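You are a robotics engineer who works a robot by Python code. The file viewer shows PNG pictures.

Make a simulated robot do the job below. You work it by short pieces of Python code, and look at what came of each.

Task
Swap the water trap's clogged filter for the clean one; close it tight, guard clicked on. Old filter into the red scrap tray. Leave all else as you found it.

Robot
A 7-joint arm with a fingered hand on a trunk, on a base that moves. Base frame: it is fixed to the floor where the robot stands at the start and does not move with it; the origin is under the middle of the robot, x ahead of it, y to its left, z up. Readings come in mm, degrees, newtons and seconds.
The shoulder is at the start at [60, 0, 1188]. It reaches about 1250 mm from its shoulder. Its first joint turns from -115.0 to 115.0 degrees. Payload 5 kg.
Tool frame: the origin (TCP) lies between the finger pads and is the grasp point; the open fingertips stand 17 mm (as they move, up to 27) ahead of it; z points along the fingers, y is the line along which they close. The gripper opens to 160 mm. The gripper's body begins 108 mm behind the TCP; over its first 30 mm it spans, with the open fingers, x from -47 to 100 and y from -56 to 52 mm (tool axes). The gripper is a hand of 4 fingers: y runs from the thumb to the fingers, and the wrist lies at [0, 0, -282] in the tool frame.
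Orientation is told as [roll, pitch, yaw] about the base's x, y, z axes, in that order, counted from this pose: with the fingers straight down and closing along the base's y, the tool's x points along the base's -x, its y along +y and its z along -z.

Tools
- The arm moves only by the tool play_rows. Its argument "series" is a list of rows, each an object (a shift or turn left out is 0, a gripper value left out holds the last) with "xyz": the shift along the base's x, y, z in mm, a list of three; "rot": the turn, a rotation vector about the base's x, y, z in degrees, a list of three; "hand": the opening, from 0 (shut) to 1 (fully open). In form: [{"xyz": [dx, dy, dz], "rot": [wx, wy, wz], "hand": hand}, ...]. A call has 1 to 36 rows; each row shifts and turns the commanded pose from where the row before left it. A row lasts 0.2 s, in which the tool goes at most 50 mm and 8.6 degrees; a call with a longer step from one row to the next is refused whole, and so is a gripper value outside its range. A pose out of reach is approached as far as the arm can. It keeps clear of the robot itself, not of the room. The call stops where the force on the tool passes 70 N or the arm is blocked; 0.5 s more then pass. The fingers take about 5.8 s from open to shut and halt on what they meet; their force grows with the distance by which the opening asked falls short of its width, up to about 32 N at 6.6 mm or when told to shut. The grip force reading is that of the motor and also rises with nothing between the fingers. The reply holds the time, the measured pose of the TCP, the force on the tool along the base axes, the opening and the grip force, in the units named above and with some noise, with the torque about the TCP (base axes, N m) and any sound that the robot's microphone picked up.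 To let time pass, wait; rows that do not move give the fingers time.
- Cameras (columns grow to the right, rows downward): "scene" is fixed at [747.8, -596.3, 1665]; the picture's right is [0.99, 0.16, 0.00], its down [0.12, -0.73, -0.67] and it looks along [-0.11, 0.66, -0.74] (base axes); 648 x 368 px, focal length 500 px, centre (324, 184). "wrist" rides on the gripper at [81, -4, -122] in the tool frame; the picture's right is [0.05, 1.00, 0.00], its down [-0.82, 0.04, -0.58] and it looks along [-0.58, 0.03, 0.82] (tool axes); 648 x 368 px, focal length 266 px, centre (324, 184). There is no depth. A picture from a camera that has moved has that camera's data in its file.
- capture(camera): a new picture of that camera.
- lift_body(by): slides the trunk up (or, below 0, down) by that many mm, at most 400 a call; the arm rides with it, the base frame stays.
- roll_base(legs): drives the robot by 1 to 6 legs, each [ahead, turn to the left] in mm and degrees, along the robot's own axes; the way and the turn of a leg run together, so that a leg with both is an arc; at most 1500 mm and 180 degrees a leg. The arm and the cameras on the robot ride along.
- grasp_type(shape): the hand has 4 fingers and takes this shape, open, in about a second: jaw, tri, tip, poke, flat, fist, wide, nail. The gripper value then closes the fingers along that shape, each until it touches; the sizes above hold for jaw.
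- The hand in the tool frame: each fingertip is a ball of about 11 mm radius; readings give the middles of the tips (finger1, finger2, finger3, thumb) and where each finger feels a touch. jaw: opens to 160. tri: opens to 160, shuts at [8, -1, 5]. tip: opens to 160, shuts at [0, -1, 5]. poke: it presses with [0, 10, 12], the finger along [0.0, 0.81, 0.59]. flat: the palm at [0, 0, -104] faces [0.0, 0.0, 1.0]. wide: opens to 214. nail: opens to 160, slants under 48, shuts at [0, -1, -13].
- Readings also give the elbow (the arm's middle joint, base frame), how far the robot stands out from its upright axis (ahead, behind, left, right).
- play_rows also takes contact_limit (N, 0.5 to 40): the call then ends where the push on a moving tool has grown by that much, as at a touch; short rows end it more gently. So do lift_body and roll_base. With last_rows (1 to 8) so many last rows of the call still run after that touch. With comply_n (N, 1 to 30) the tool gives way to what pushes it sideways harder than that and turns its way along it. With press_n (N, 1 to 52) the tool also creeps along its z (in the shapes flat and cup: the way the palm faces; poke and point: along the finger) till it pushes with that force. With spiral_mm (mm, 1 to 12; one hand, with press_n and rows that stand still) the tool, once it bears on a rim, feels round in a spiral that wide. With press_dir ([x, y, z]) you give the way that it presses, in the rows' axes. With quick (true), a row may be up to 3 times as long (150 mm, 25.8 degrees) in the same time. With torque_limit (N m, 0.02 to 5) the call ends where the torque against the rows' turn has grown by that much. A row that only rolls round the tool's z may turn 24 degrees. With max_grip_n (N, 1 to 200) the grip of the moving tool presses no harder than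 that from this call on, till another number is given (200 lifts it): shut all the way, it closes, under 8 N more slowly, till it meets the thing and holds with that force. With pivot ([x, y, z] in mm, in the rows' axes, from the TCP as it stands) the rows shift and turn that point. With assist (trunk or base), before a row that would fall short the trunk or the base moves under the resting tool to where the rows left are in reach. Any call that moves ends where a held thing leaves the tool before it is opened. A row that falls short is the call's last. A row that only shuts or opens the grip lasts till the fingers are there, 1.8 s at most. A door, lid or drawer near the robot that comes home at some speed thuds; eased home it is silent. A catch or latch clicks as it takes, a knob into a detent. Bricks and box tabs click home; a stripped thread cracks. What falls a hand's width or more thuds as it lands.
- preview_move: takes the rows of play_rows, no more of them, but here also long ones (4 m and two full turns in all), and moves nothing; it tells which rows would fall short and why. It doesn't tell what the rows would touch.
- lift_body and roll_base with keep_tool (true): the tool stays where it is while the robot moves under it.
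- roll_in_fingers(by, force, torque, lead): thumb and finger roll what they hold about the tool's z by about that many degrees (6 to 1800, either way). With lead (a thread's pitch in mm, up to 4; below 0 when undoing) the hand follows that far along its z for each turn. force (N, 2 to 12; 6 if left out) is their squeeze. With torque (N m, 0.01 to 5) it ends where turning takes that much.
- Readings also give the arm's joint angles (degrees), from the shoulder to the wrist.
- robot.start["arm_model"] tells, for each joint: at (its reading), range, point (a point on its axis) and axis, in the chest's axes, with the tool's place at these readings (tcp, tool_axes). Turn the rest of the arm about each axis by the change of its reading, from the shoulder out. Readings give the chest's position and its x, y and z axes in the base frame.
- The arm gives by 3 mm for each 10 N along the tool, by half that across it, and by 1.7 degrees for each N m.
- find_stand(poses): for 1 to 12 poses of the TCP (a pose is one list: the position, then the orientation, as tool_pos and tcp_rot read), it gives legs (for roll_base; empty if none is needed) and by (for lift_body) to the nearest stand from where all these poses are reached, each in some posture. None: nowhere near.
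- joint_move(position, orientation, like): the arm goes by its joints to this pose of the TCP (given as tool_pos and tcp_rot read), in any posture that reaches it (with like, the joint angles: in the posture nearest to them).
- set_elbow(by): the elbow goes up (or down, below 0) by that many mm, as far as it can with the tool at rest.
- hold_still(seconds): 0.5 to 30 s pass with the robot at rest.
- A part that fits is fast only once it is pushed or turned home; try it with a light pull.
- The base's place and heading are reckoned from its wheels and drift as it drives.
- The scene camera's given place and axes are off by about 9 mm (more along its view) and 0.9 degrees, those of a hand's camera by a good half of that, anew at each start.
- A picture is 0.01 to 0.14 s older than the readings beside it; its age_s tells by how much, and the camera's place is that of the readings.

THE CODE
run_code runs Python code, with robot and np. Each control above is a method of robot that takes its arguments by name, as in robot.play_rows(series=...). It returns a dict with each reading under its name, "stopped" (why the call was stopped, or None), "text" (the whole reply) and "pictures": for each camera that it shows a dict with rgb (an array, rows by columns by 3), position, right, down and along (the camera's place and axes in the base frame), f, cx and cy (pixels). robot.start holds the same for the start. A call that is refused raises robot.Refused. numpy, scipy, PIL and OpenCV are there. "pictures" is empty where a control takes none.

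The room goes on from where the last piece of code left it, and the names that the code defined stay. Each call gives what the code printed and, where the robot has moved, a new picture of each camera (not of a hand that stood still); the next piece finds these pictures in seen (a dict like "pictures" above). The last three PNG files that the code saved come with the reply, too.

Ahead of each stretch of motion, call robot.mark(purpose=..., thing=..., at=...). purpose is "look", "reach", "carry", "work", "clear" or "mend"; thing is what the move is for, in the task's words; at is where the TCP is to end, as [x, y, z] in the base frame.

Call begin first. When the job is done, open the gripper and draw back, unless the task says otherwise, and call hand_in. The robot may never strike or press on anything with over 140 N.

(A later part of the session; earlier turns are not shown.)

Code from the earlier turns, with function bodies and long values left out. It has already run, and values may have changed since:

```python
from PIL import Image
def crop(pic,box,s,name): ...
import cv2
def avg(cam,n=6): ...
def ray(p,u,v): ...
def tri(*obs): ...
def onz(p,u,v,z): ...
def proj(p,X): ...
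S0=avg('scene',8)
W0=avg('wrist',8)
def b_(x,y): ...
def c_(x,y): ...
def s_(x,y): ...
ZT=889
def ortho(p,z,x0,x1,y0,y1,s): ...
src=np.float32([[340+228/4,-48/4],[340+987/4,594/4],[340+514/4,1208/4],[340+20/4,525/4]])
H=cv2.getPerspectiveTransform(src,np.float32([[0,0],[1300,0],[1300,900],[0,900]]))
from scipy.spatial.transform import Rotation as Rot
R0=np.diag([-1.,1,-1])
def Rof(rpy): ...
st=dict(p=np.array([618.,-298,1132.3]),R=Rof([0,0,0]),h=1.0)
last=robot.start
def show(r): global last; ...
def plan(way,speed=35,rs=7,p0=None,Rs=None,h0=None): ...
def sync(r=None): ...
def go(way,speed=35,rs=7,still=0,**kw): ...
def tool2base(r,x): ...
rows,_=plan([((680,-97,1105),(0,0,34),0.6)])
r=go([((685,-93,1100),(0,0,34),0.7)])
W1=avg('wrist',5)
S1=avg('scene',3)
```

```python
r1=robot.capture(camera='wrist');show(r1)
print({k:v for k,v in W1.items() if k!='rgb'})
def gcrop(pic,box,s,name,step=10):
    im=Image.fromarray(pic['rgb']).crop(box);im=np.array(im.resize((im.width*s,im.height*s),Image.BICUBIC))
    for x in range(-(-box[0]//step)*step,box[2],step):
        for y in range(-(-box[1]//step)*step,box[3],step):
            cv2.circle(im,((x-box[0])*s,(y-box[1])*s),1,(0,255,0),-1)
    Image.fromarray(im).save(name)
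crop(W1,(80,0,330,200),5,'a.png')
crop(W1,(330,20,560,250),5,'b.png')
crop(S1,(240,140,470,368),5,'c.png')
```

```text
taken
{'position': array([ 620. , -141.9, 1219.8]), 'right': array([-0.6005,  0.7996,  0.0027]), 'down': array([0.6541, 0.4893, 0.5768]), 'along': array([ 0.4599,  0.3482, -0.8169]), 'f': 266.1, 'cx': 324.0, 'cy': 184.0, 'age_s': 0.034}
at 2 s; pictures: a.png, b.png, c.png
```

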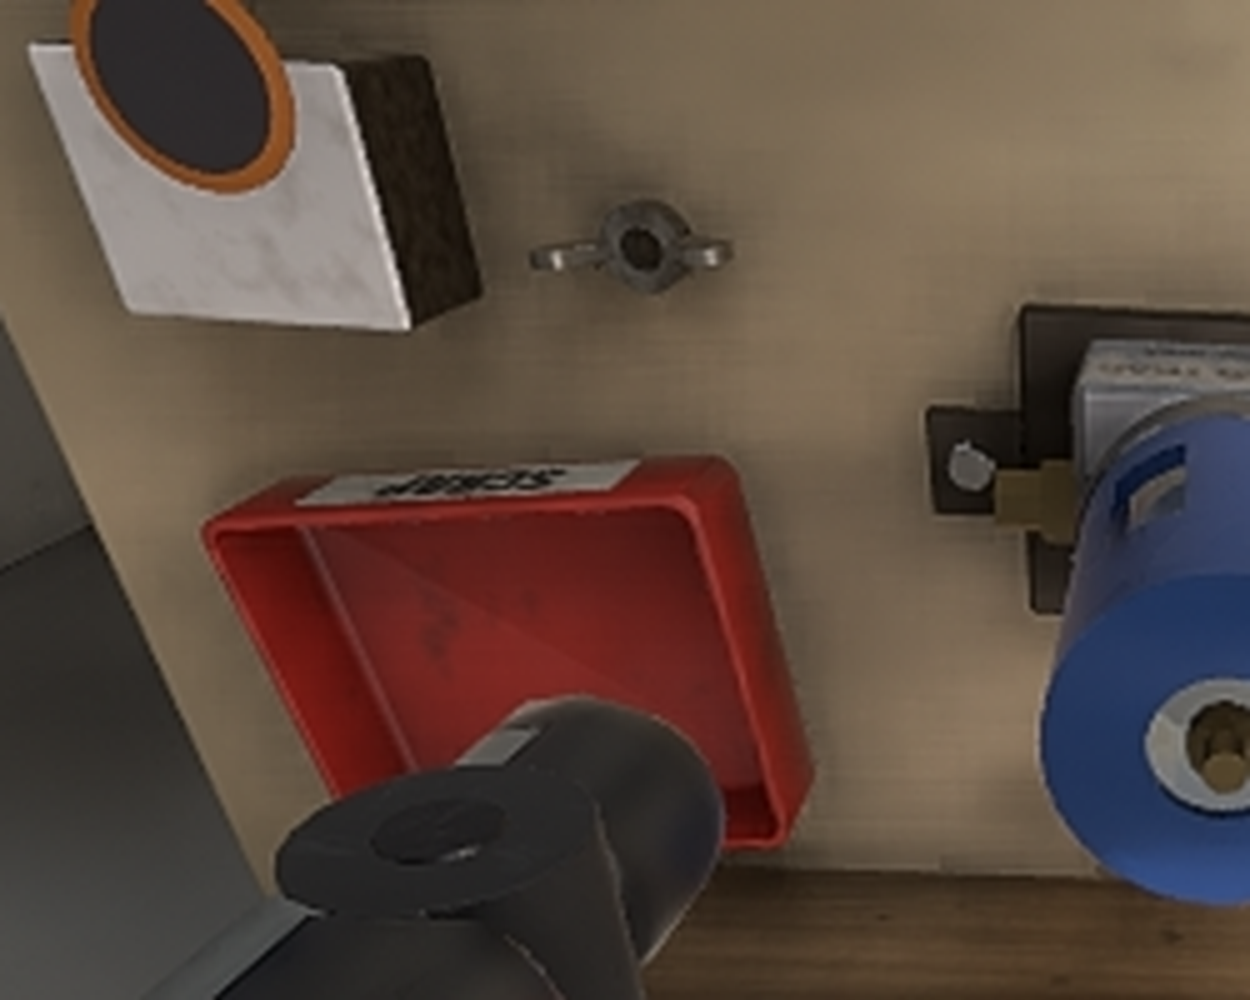

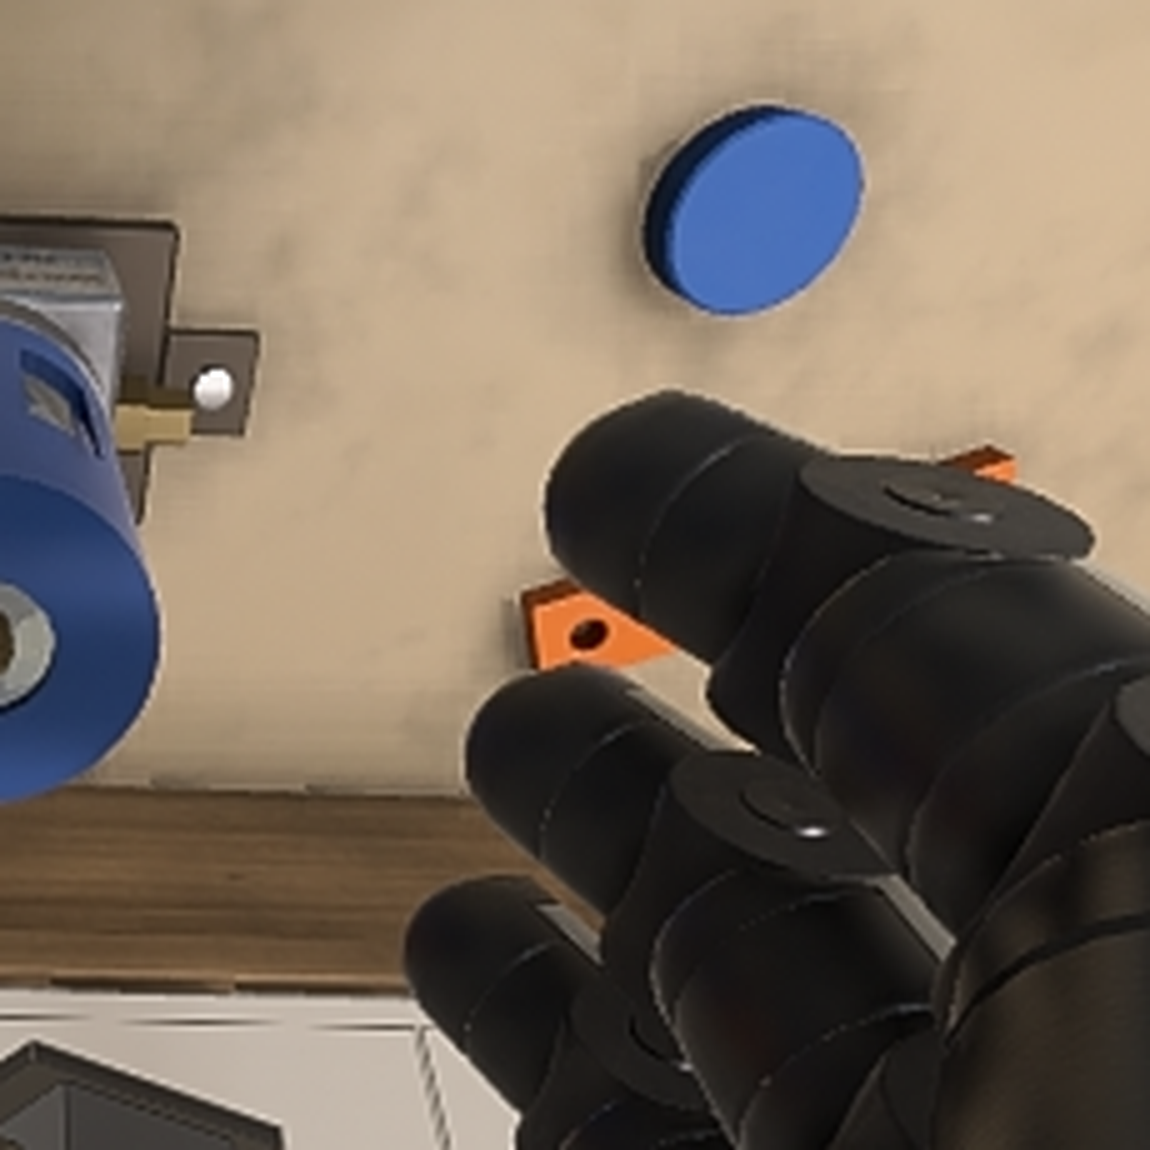

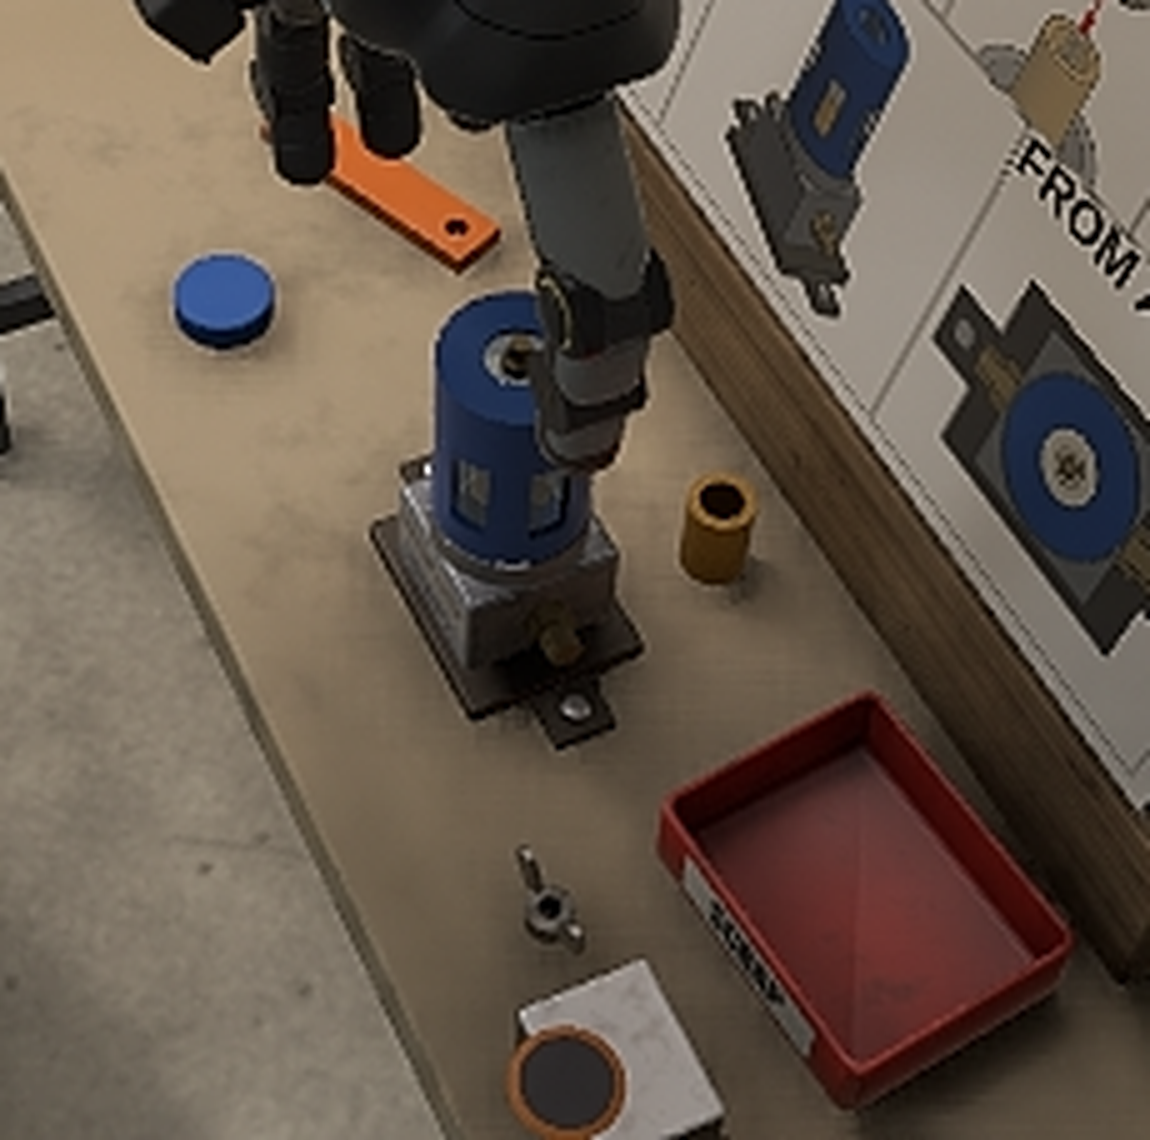

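```python
from scipy.optimize import least_squares
last=r
def a1(x,y):return (W1,80+x/5,y/5)
def b1(x,y):return (W1,330+x/5,20+y/5)
def sc(x,y):return (S0,240+x/5,140+y/5)
def ss(x,y):return (S0,305+x/10,190+y/10)
OBS={
'boltR':[b_(373,558),c_(710,390),a1(970,466)],
'wing':[b_(350,757),c_(452,387),a1(641,247)],
'wA':[b_(443,812),c_(362,521),a1(410,330)],
'wB':[b_(318,860),c_(297,411),a1(340,64)],
'wC':[b_(522,963),c_(207,594),a1(128,311)],
'wD':[c_(130,489),a1(28,44)],
'plR':[ss(298,930),c_(712,274),a1(1022,309)],
'plL':[ss(90,552),b1(178,227)],
'boltL':[ss(214,437),b1(213,388)],
'ohole':[b_(257,77),(W0,324+847/3,349/3),b1(589,633)],
'blue':[sc(224,294),(W0,324+867/3,126/3),b1(765,212)],
'gtop':[ss(390,213),(W1,325,40+437/4)],
'nip':[ss(390,185),(W1,325,40+458/4)],
'pb':[sc(963,333),(W1,255,40+930/4)],
'pc':[sc(1069,467),(W1,194.5,271.3),(W0,324+383/3,912/3)],
'pcorner':[(S0,468.5,302),(W0,324+175/3,830/3)],
}
def corr(p,x=None):
    x=CAL if x is None else x
    d=x[:6] if p['f']>400 else x[6:12]
    M=np.stack([p['right'],p['down'],p['along']],1)
    U,_,Vt=np.linalg.svd(M);M=U@Vt
    M2=M@Rot.from_rotvec(d[3:],degrees=True).as_matrix()
    q=dict(p);q['position']=p['position']+M@d[:3];q['right'],q['down'],q['along']=M2.T
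    return q
EXTRA=[]
def ba():
    global CAL,PT
    names=list(OBS);X0=np.concatenate([tri(*OBS[n])[0] for n in names])
    def f(x):
        res=[x[:3]/6,x[3:6]/0.6,x[6:9]/3,x[9:12]/0.35]
        pts={n:x[12+3*i:15+3*i] for i,n in enumerate(names)}
        for n in names:
            for p,u,v in OBS[n]: res.append((proj(corr(p,x),pts[n])-[u,v])/0.4)
        for e in EXTRA: res.append(np.atleast_1d(e(x,pts)))
        return np.concatenate(res)
    s=least_squares(f,np.r_[np.zeros(12),X0],loss='soft_l1')
    CAL=s.x[:12];C=np.sqrt(np.diag(np.linalg.inv(s.jac.T@s.jac)))
    PT={n:s.x[12+3*i:15+3*i] for i,n in enumerate(names)}
    print('rms',np.sqrt(np.mean(s.fun**2)),CAL.round(2),C[:12].round(2))
    for i,n in enumerate(names):print(n,PT[n].round(1),C[12+3*i:15+3*i].round(1))
ba()
def overlay_tips(p,r,name,s=2,rad=11):
    im=cv2.resize(p['rgb'],None,fx=s,fy=s,interpolation=cv2.INTER_CUBIC)
    for q,col in((p,(255,0,0)),(corr(p),(0,255,0))):
        for t in r['fingertips']:
            c=tool2base(r,t);d=c-q['position'];d/=np.linalg.norm(d);a=np.cross(d,[0,0,1.]);a/=np.linalg.norm(a);b=np.cross(d,a)
            for th in np.linspace(0,6.28,40):
                uv=proj(q,c+rad*(a*np.cos(th)+b*np.sin(th)))*s;cv2.circle(im,(int(uv[0]),int(uv[1])),1,col,-1)
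    return im
Image.fromarray(overlay_tips(W1,r,'a',4)[300:1000,500:2100]).save('a.png')
Image.fromarray(overlay_tips(S1,r,'a',6)[700:1500,1600:2400]).save('b.png')
```

```text
rms 0.6124356913092464 [-0.94 -1.12  2.16  0.67 -0.16 -0.64 -2.09 -0.18 -0.37 -0.46  0.44  0.4 ] [4.42 4.02 5.22 0.23 0.28 0.5  2.23 2.19 2.67 0.33 0.24 0.37]
boltR [ 725.8 -130.7  916.2] [3.2 2.6 4.1]
wing [ 727.3 -207.2  917.6] [3.4 2.7 3.9]
wA [ 759.3 -232.3  941.1] [3.6 2.9 3.8]
wB [ 722.5 -255.3  942.3] [3.4 2.8 3.8]
wC [ 787.4 -276.   942.2] [3.9 3.2 3.8]
wD [ 751.9 -299.8  940.8] [3.9 3.1 3.9]
plR [ 691.7 -138.5  912.2] [3.  2.4 4.2]
plL [642.4 -67.1 915.1] [2.5 2.3 4.6]
boltL [662.5 -38.8 918.2] [2.7 2.7 5.1]
ohole [651.   80.1 920.3] [2.6 3.7 4.9]
blue [565.9  28.9 920.3] [1.9 2.4 4.7]
gtop [ 695.3  -84.3 1043.3] [2.7 2.4 3.7]
nip [ 695.4  -84.4 1050.9] [2.7 2.4 3.5]
pb [ 833.5  -64.7 1061.5] [3.6 3.3 3.4]
pc [ 866.6 -111.9 1060.4] [3.8 3.5 3.4]
pcorner [ 899.6 -187.8  997. ] [4.3 3.9 3.8]
at 2 s; pictures: a.png, b.png
```

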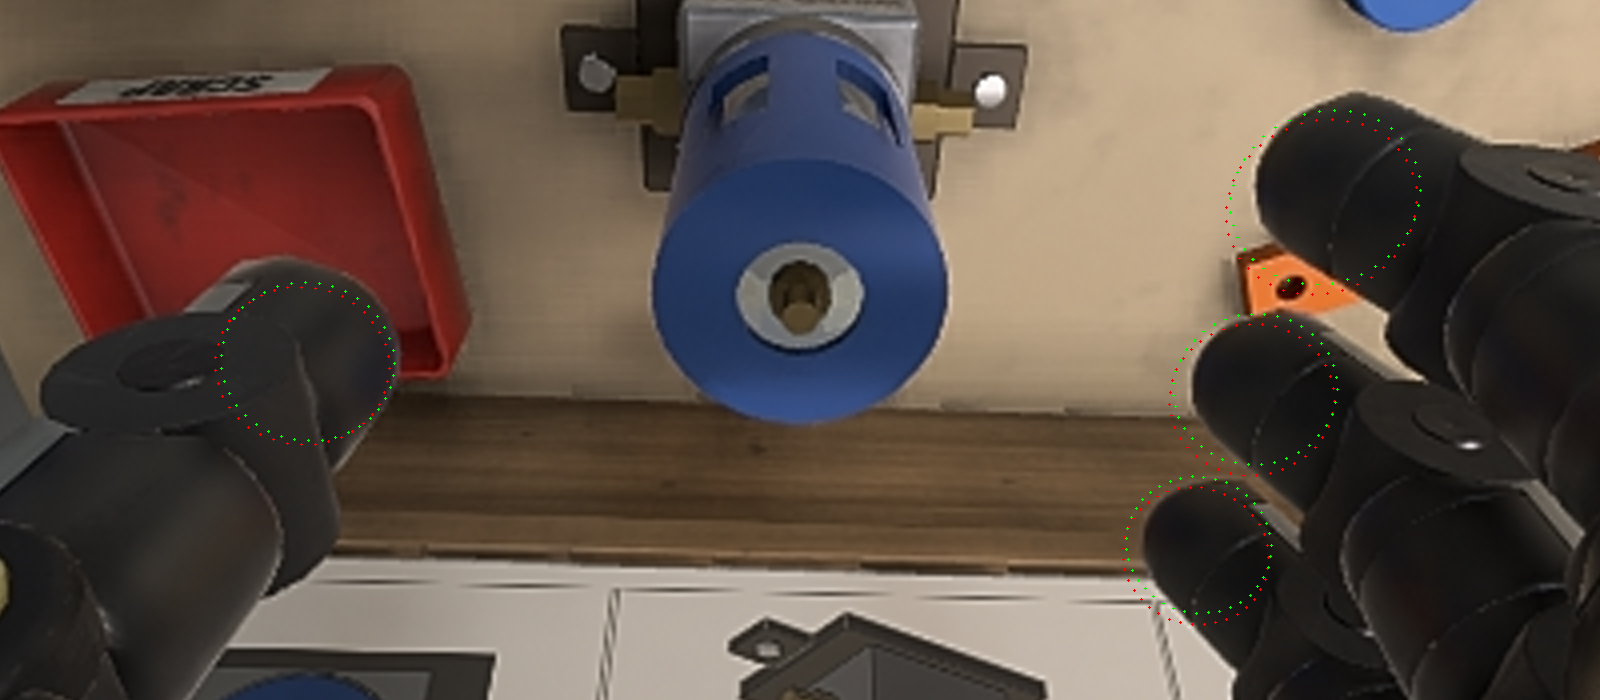

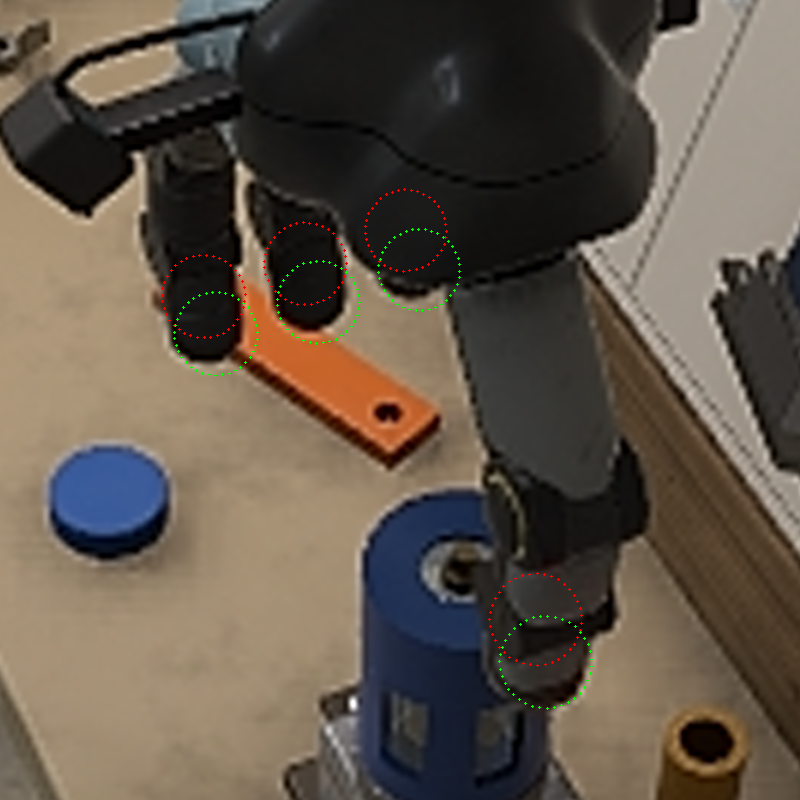

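```python
robot.mark(purpose="reach",thing="guard",at=[695,-84.5,1027])
r=go([((694,-85,1072),None,0.5),((695,-84.5,1027),None,0.46)],speed=16)
W2=avg('wrist',4);S2=avg('scene',3);r2=r
crop(W2,(170,20,480,300),4,'a.png')
```

```text
clock: 3.8
tool_pos: [696.1, -85.1, 1026.5]
tcp_rot: [0.2, 0.1, 34.0]
contact_force: [0.3, 1.0, 0.0]
torque: [0.0, 0.02, 0.0]
opening: 73.2
gripper_force: 0.0
shape: jaw
fingertips: [[29.9, 46.3, 5.9], [-0.6, 45.7, 6.6], [-29.7, 45.6, 6.3], [0.4, -49.9, 3.7]]
joint angles: [10.0, 29.6, 3.1, 105.0, -2.0, 45.7, -129.9]
joints allow a turn about the tool's z of: [350.0, -90.0]
at 4 s; pictures: scene, wrist, a.png
```

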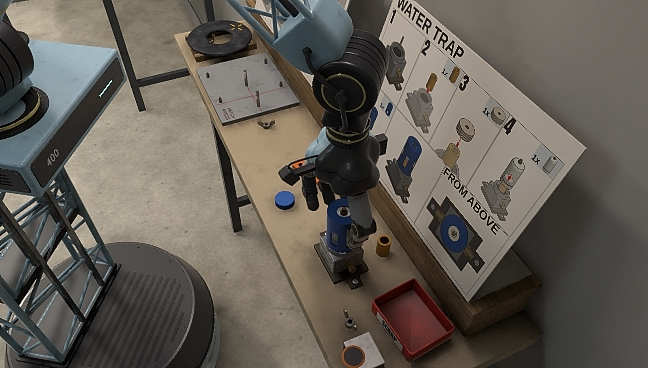

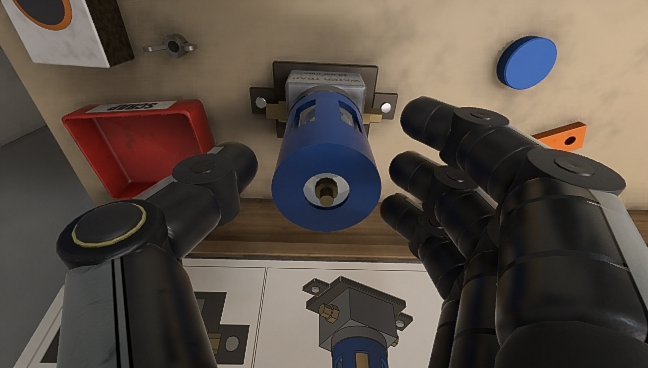

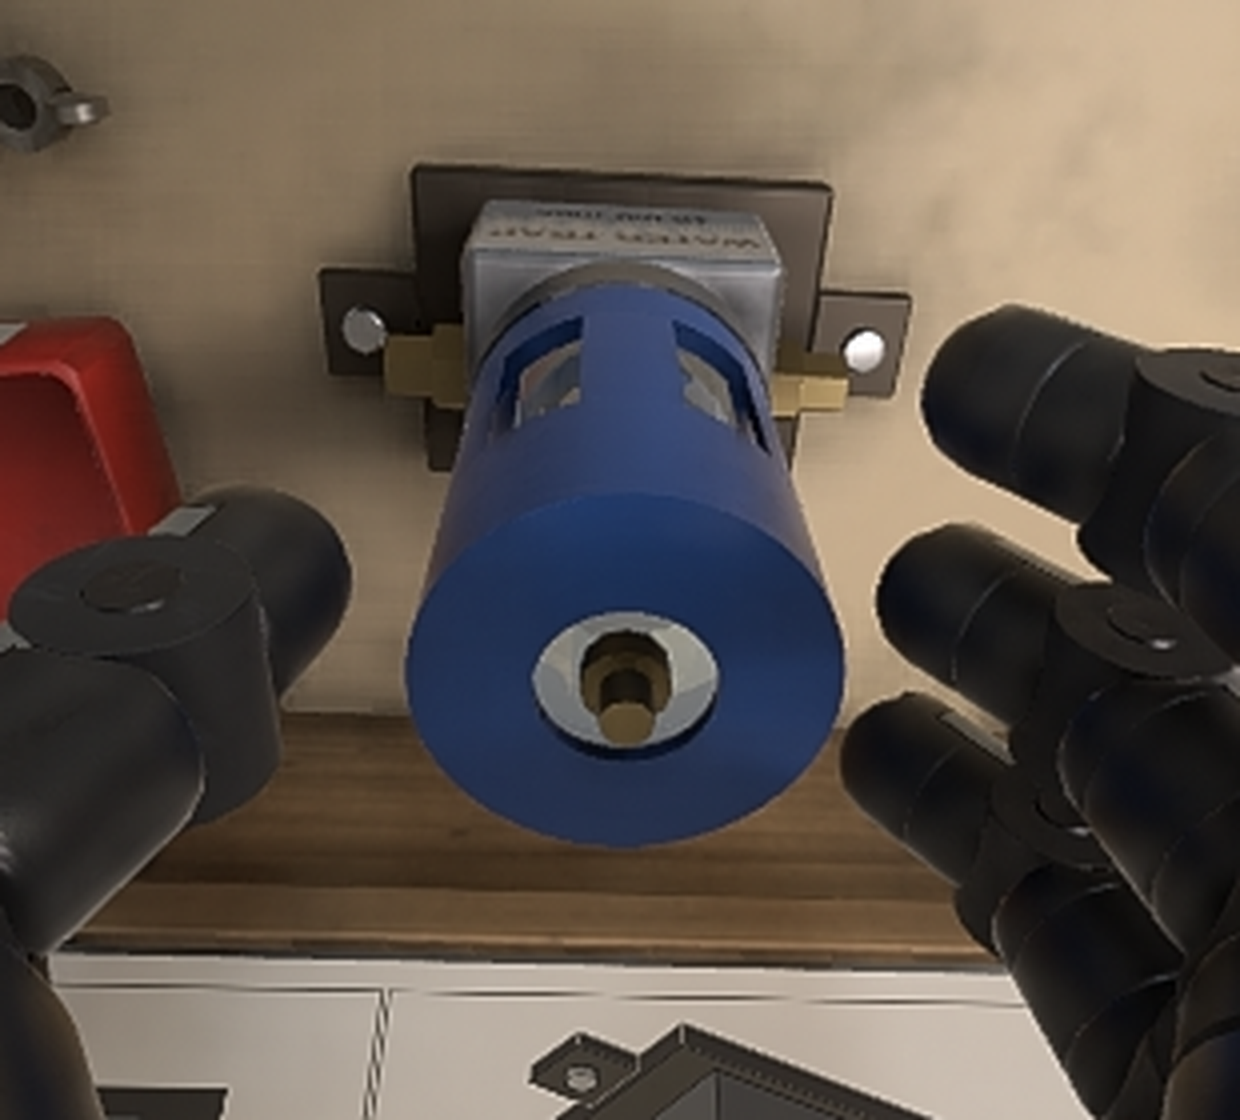

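```python
def a2(x,y):return (W2,170+x/4,20+y/4)
for n,xy in dict(boltR=(363,330),boltL=(864,349),wing=(15,102),plR=(414,169),plL=(831,189),gtop=(625,682),nip=(626,723)).items(): OBS[n].append(a2(*xy))
OBS['ohole'].append((W2,570.3,141));OBS['wA'].append((W2,110,68))
ba()
robot.mark(purpose="reach",thing="guard",at=[695,-84.5,1027])
r=robot.play_rows(series=[dict(hand=0),dict(),dict()],max_grip_n=25);show(r);st['h']=0
```

```text
rms 22.53322509676908 [ 4.43  1.48 -3.88  0.57 -0.26  0.19 -4.45  1.31  1.35  0.06  0.05  0.87] [4.79 4.35 5.27 0.24 0.31 0.37 2.42 2.22 2.87 0.15 0.2  0.32]
boltR [ 728.2 -134.3  911.4] [2.6 2.6 4. ]
wing [ 728.6 -211.4  912.7] [2.6 2.7 3.9]
wA [ 761.3 -236.9  936.2] [2.7 3.  3.7]
wB [ 723.6 -260.   938.4] [2.6 2.8 3.9]
wC [ 789.1 -281.7  937.7] [3.  3.2 3.9]
wD [ 752.4 -304.8  937.9] [3.  3.2 4.1]
plR [ 693.6 -141.8  908. ] [2.4 2.4 4.1]
plL [644.9 -69.5 910.8] [2.1 2.3 4.8]
boltL [665.3 -40.9 913.1] [2.3 2.6 5.1]
ohole [654.3  77.8 916.9] [2.6 3.5 5. ]
blue [568.7  27.8 917.2] [1.9 2.  4.4]
gtop [ 699.7  -85.7 1037.1] [2.3 2.5 3.7]
nip [ 699.6  -85.9 1045.6] [2.3 2.5 3.6]
pb [ 839.   -67.6 1056.9] [3.2 3.3 3.6]
pc [ 872.  -116.  1055.1] [3.3 3.5 3.5]
pcorner [ 903.9 -193.2  990.7] [3.6 3.9 3.9]
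clock: 7.7
tool_pos: [694.7, -85.6, 1026.9]
tcp_rot: [0.1, 0.0, 34.0]
contact_force: [0.4, 0.5, 1.1]
mean force: [0.18, -0.22, 0.24]
torque: [0.02, -0.02, 0.02]
opening: 36.8
gripper_force: 16.9
shape: jaw
fingertips: [[30.4, 5.8, 5.0], [0.1, 35.6, 5.5], [-30.0, 26.2, 4.9], [0.6, -35.4, 4.6]]
touch: [[22.3, 4.3, 5.1], [-2.2, 28.3, 5.6], [-24.7, 19.9, 6.6], [-2.2, -25.3, 4.3]]
joint angles: [10.1, 29.5, 3.1, 105.2, -2.0, 45.5, -130.0]
joints allow a turn about the tool's z of: [350.0, -90.0]
heard: pop
at 8 s; pictures: scene, wrist
```

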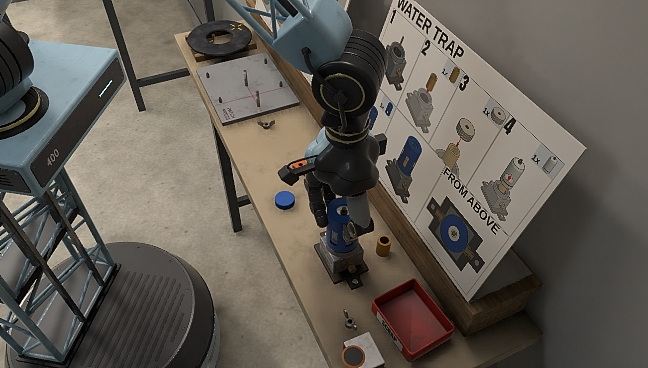

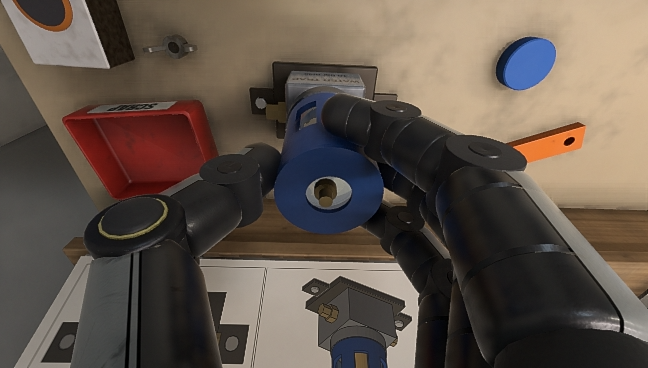

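```python
OBS['ohole'].pop();OBS['ohole2']=[(W2,570.3,141),(S0,301.3,165.8)]
ba()
for n in OBS:
    print(n,[(proj(corr(p),PT[n])-[u,v]).round(1).tolist() for p,u,v in OBS[n]])
W3=avg('wrist',4);S3=avg('scene',3);r3=r
crop(W3,(170,20,480,300),4,'a.png');crop(S3,(295,180,405,300),8,'b.png')
def circ(P):
    P=np.array(P)[:,:2];s=least_squares(lambda c:np.linalg.norm(P-c[:2],axis=1)-c[2],[*P.mean(0),20]);return s.x.round(2),s.fun.round(2)
print(circ(r['fingertips']),circ(r['touch']))
```

```text
rms 0.8463930018948533 [ 4.    0.9  -4.79  0.52 -0.2   0.12 -4.17  1.29  1.68 -0.    0.01  0.79] [4.56 4.19 5.46 0.22 0.29 0.36 2.41 2.24 2.99 0.14 0.19 0.32]
boltR [ 729.  -134.   910.5] [2.5 2.6 4.1]
wing [ 729.3 -211.3  911.9] [2.5 2.7 4. ]
wA [ 762.1 -236.9  935.6] [2.7 3.  3.8]
wB [ 724.4 -260.   937.7] [2.6 2.8 4. ]
wC [ 790.  -281.7  937.2] [2.9 3.2 4. ]
wD [ 753.2 -304.8  937.4] [2.9 3.2 4.1]
plR [ 694.3 -141.6  907. ] [2.3 2.4 4.2]
plL [645.3 -69.  909.6] [2.  2.2 4.7]
boltL [665.8 -40.4 911.9] [2.3 2.5 5. ]
ohole [655.5  79.8 914.4] [2.5 3.  4.6]
blue [569.1  28.2 916. ] [1.9 2.  4.4]
gtop [ 700.1  -85.2 1036.3] [2.3 2.5 3.8]
nip [ 700.1  -85.3 1044.9] [2.3 2.5 3.6]
pb [ 839.8  -67.  1056.5] [3.2 3.3 3.7]
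pc [ 872.8 -115.6 1054.7] [3.3 3.4 3.6]
pcorner [ 904.9 -192.9  990.3] [3.5 3.9 4. ]
ohole2 [586.8 112.9 927.4] [ 3.4 10.9 10. ]
boltR [[0.3, -0.3], [-0.1, -0.0], [-0.2, -0.1], [0.1, -0.1]]
wing [[-0.4, -0.0], [-0.2, -0.3], [0.3, -0.1], [-0.3, 0.7]]
wA [[0.2, -0.2], [-0.2, -0.2], [0.4, -0.1], [-0.2, 0.1]]
wB [[-0.6, -0.1], [-0.4, -0.1], [-0.0, 0.3]]
wC [[0.2, -0.4], [-0.8, 0.1], [0.1, -0.2]]
wD [[-0.1, 0.6], [0.2, -0.2]]
plR [[-0.3, 0.4], [0.1, 0.4], [-0.0, -0.1], [0.1, 0.1]]
plL [[-0.0, 0.1], [-0.5, 0.1], [0.3, -0.0]]
boltL [[0.9, -0.1], [-0.3, -0.5], [0.3, 0.1]]
ohole [[-0.0, -0.0], [0.1, -0.1], [-0.1, 0.0]]
blue [[-0.3, 0.0], [0.2, -0.1], [-0.5, 0.1]]
gtop [[-0.0, 0.8], [-0.4, -0.3], [0.3, 0.3]]
nip [[0.0, 0.3], [-0.3, -0.3], [0.3, 0.2]]
pb [[0.1, -0.7], [-0.1, -0.2]]
pc [[0.3, 0.0], [-0.1, -1.4], [0.8, 0.3]]
pcorner [[-0.1, 0.5], [0.4, 0.2]]
ohole2 [[-0.0, 0.0], [-0.2, -0.1]]
(array([-5.18,  0.08, 35.98]), array([ 0.05, -0.07,  0.05, -0.03])) (array([-4.7 ,  1.55, 27.03]), array([ 0.11, -0.16,  0.12, -0.07]))
at 8 s; pictures: a.png, b.png
```

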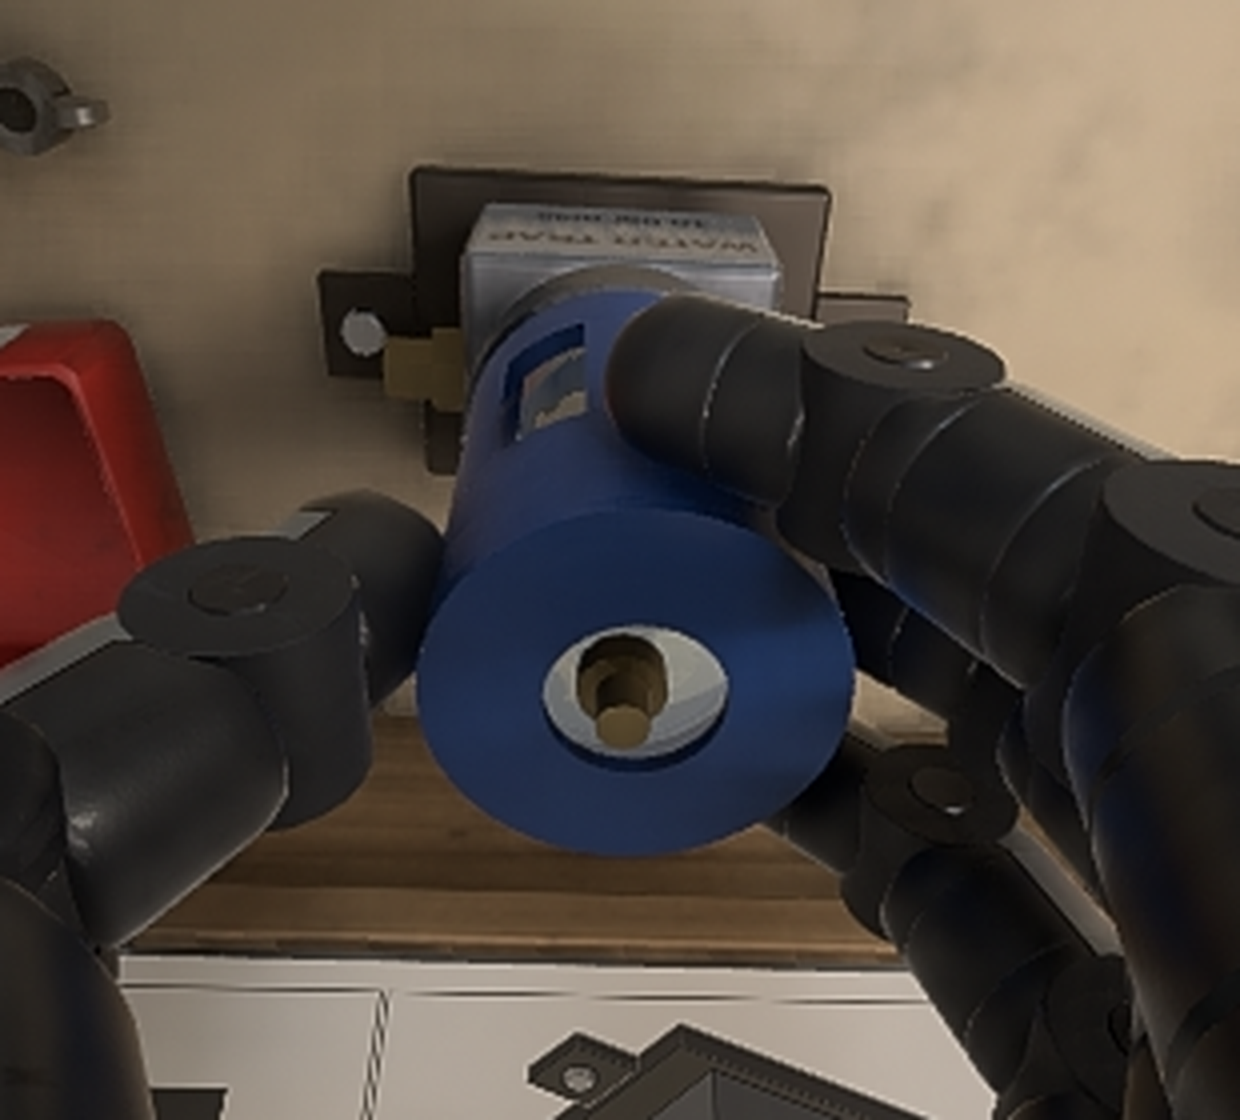

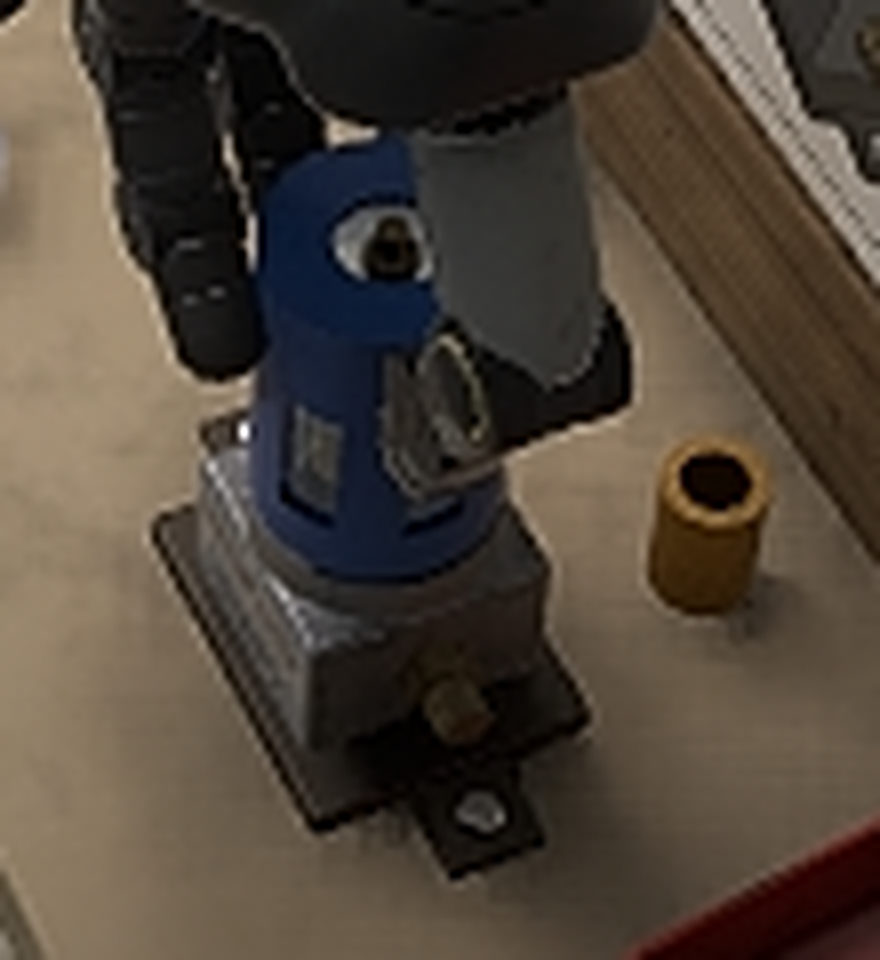

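```python
C0=np.array([698.,-83.]);NN=np.array([np.cos(np.radians(34)),np.sin(np.radians(34))]);UU=np.array([-NN[1],NN[0]])
def B(u,n,z):return np.r_[C0+u*UU+n*NN,z]
def toB(X):X=np.array(X,float);return np.r_[(X[:2]-C0)@UU,(X[:2]-C0)@NN,X[2]].round(1)
robot.mark(purpose="work",thing="guard",at=[695,-85,1135])
r=go([((695,-85,1135),None,0)],speed=12,contact_limit=25)
W4=avg('wrist',4);S4=avg('scene',4);r4=r
crop(S4,(280,110,420,300),6,'b.png')
im=ortho(corr(S1),903,430,900,-300,250,2);
for (u,n,rad) in[(230,-50,27),(112,5,23),(50,-66,13)]:
    X=B(u,n,0);cv2.circle(im,(int((250-X[1])*2),int((900-X[0])*2)),rad*2,(255,255,0),1)
Image.fromarray(im).save('a.png')
```

```text
clock: 12.4
tool_pos: [694.8, -85.3, 1134.7]
tcp_rot: [0.1, 0.0, 34.0]
contact_force: [-0.2, -0.2, 0.0]
torque: [0.01, 0.02, 0.0]
opening: 36.5
gripper_force: 17.6
shape: jaw
fingertips: [[30.0, 6.0, 5.7], [0.1, 35.6, 5.5], [-30.0, 26.2, 4.9], [0.6, -35.4, 4.6]]
touch: [[21.8, 5.4, 6.0], [-2.4, 27.6, 6.1], [-25.0, 19.9, 5.9], [-3.3, -26.3, 3.7]]
joint angles: [11.0, 22.7, 4.2, 100.6, -1.8, 56.9, -130.1]
joints allow a turn about the tool's z of: [350.0, -90.0]
at 12 s; pictures: scene, wrist, b.png, a.png
```

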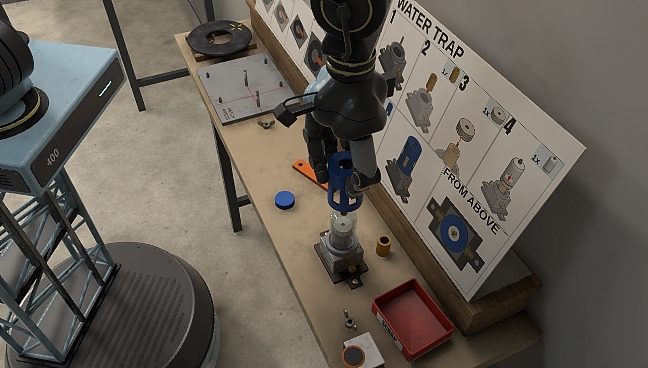

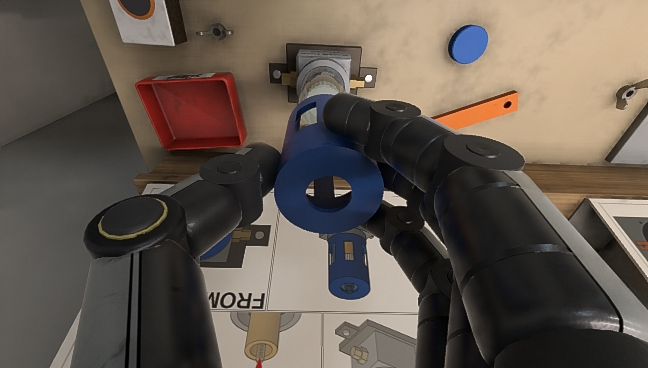

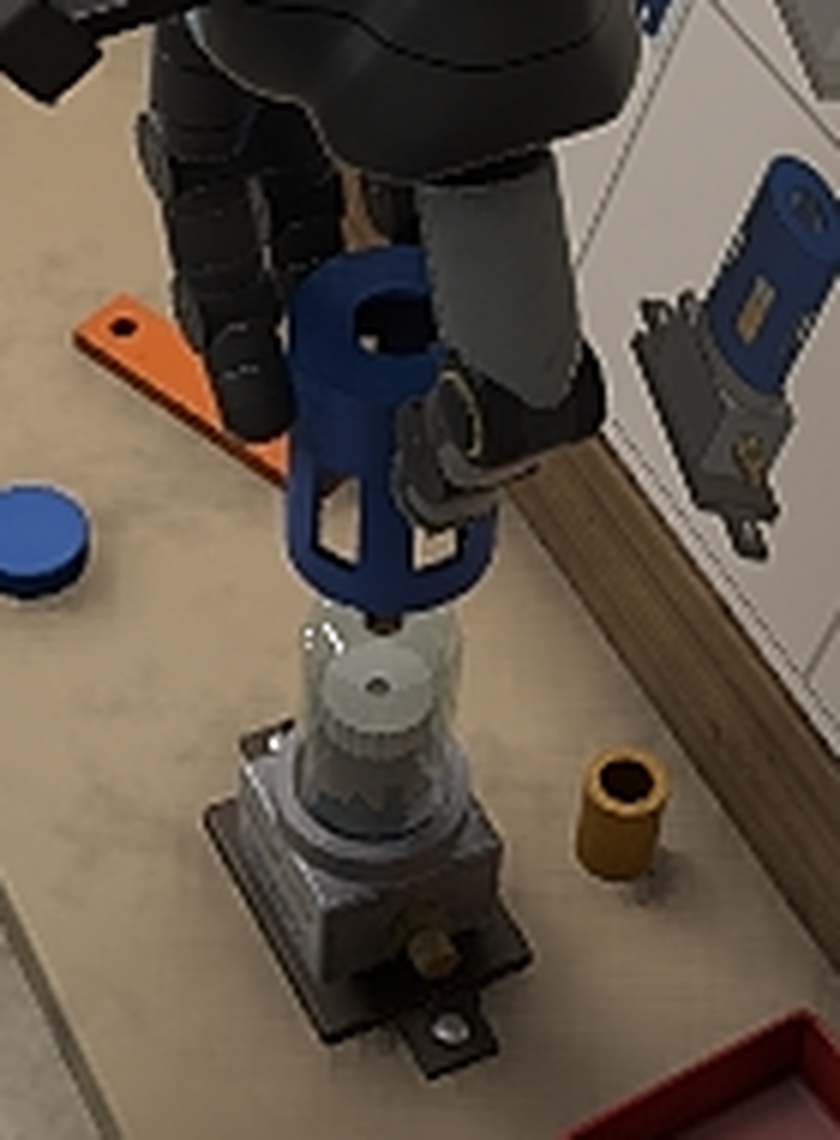

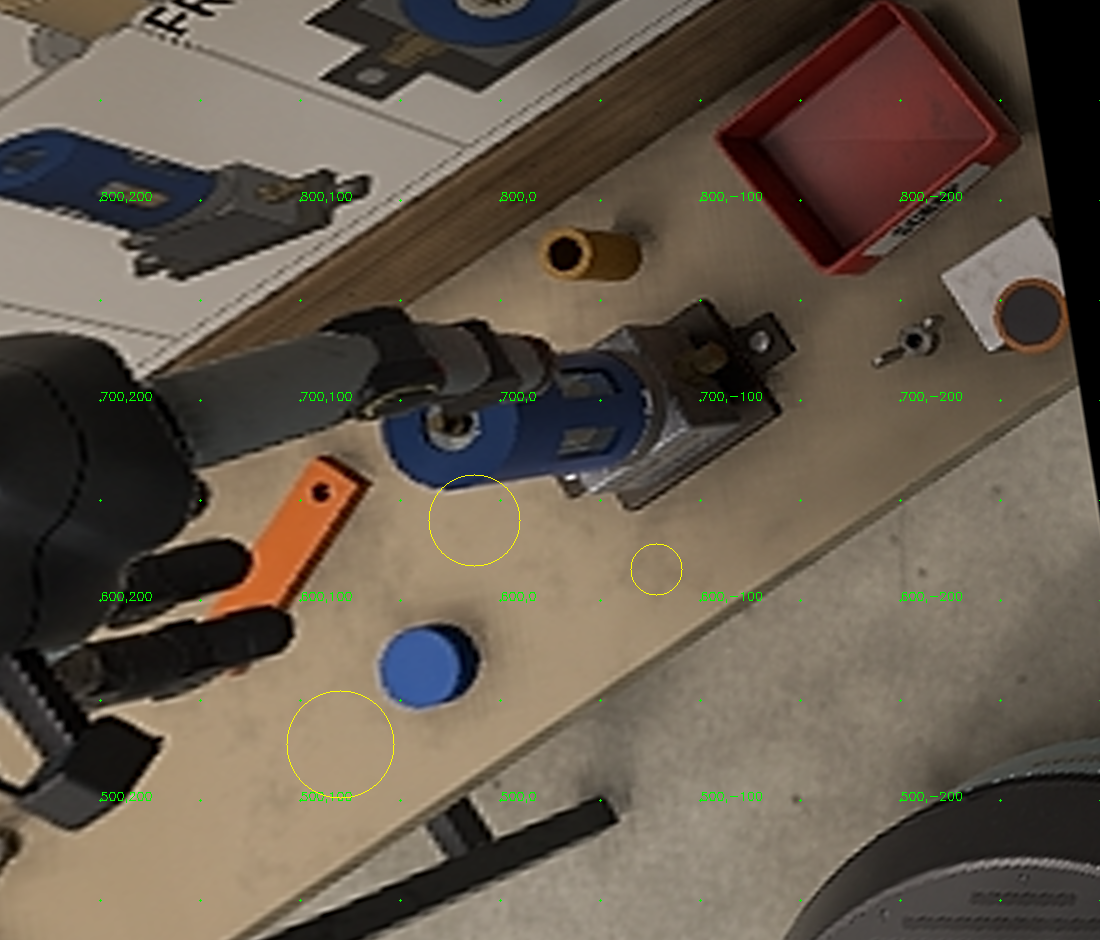

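```python
G=B(235,-56,975)
robot.mark(purpose="carry",thing="guard",at=G.tolist())
r=go([(B(75,-22,1135),None,0),(B(180,-48,1095),None,0),(B(228,-56,1045),None,0),(B(235,-56,1000),None,0,22)],speed=36)
r=go([(B(235,-56,960),None,0)],speed=3,contact_limit=3)
W5=avg('wrist',4);S5=avg('scene',6);r5=r
crop(S5,(230,110,420,300),6,'b.png');crop(S5,(310,195,400,295),11,'a.png')
```

```text
clock: 15.1
tool_pos: [519.4, 81.3, 1000.5]
tcp_rot: [0.1, 0.1, 34.0]
contact_force: [-0.5, 0.7, -0.9]
torque: [-0.04, -0.01, 0.01]
opening: 35.9
gripper_force: 17.5
shape: jaw
fingertips: [[30.0, 6.0, 5.7], [0.1, 35.6, 5.5], [-30.0, 26.2, 4.9], [0.6, -35.4, 4.6]]
touch: [[22.0, 4.3, 5.8], [-2.1, 28.1, 6.4], [-24.9, 20.2, 5.7], [-3.2, -25.5, 3.7]]
joint angles: [-3.3, 17.4, 7.5, 131.1, -4.1, 31.8, -110.1]
joints allow a turn about the tool's z of: [350.0, -120.0]
clock: 18.5
tool_pos: [521.3, 81.1, 965.8]
tcp_rot: [0.2, 0.0, 34.0]
contact_force: [-0.1, -1.1, 1.4]
torque: [0.03, -0.05, -0.01]
opening: 36.6
gripper_force: 21.8
shape: jaw
fingertips: [[30.0, 6.0, 5.7], [0.1, 35.6, 5.5], [-30.0, 26.2, 4.9], [0.6, -35.4, 4.6]]
touch: [[21.7, 5.6, 6.1], [-1.7, 28.0, 6.3], [-25.1, 20.4, 6.3], [-3.4, -25.4, 4.1]]
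joint angles: [-3.7, 21.3, 7.1, 131.7, -5.3, 27.3, -109.0]
joints allow a turn about the tool's z of: [350.0, -120.0]
stopped in row 14: the force on the tool changed by as much as was asked; the commanded pose now lies on the row's line, as far along as the tool got
at 18 s; pictures: scene, wrist, b.png, a.png
```

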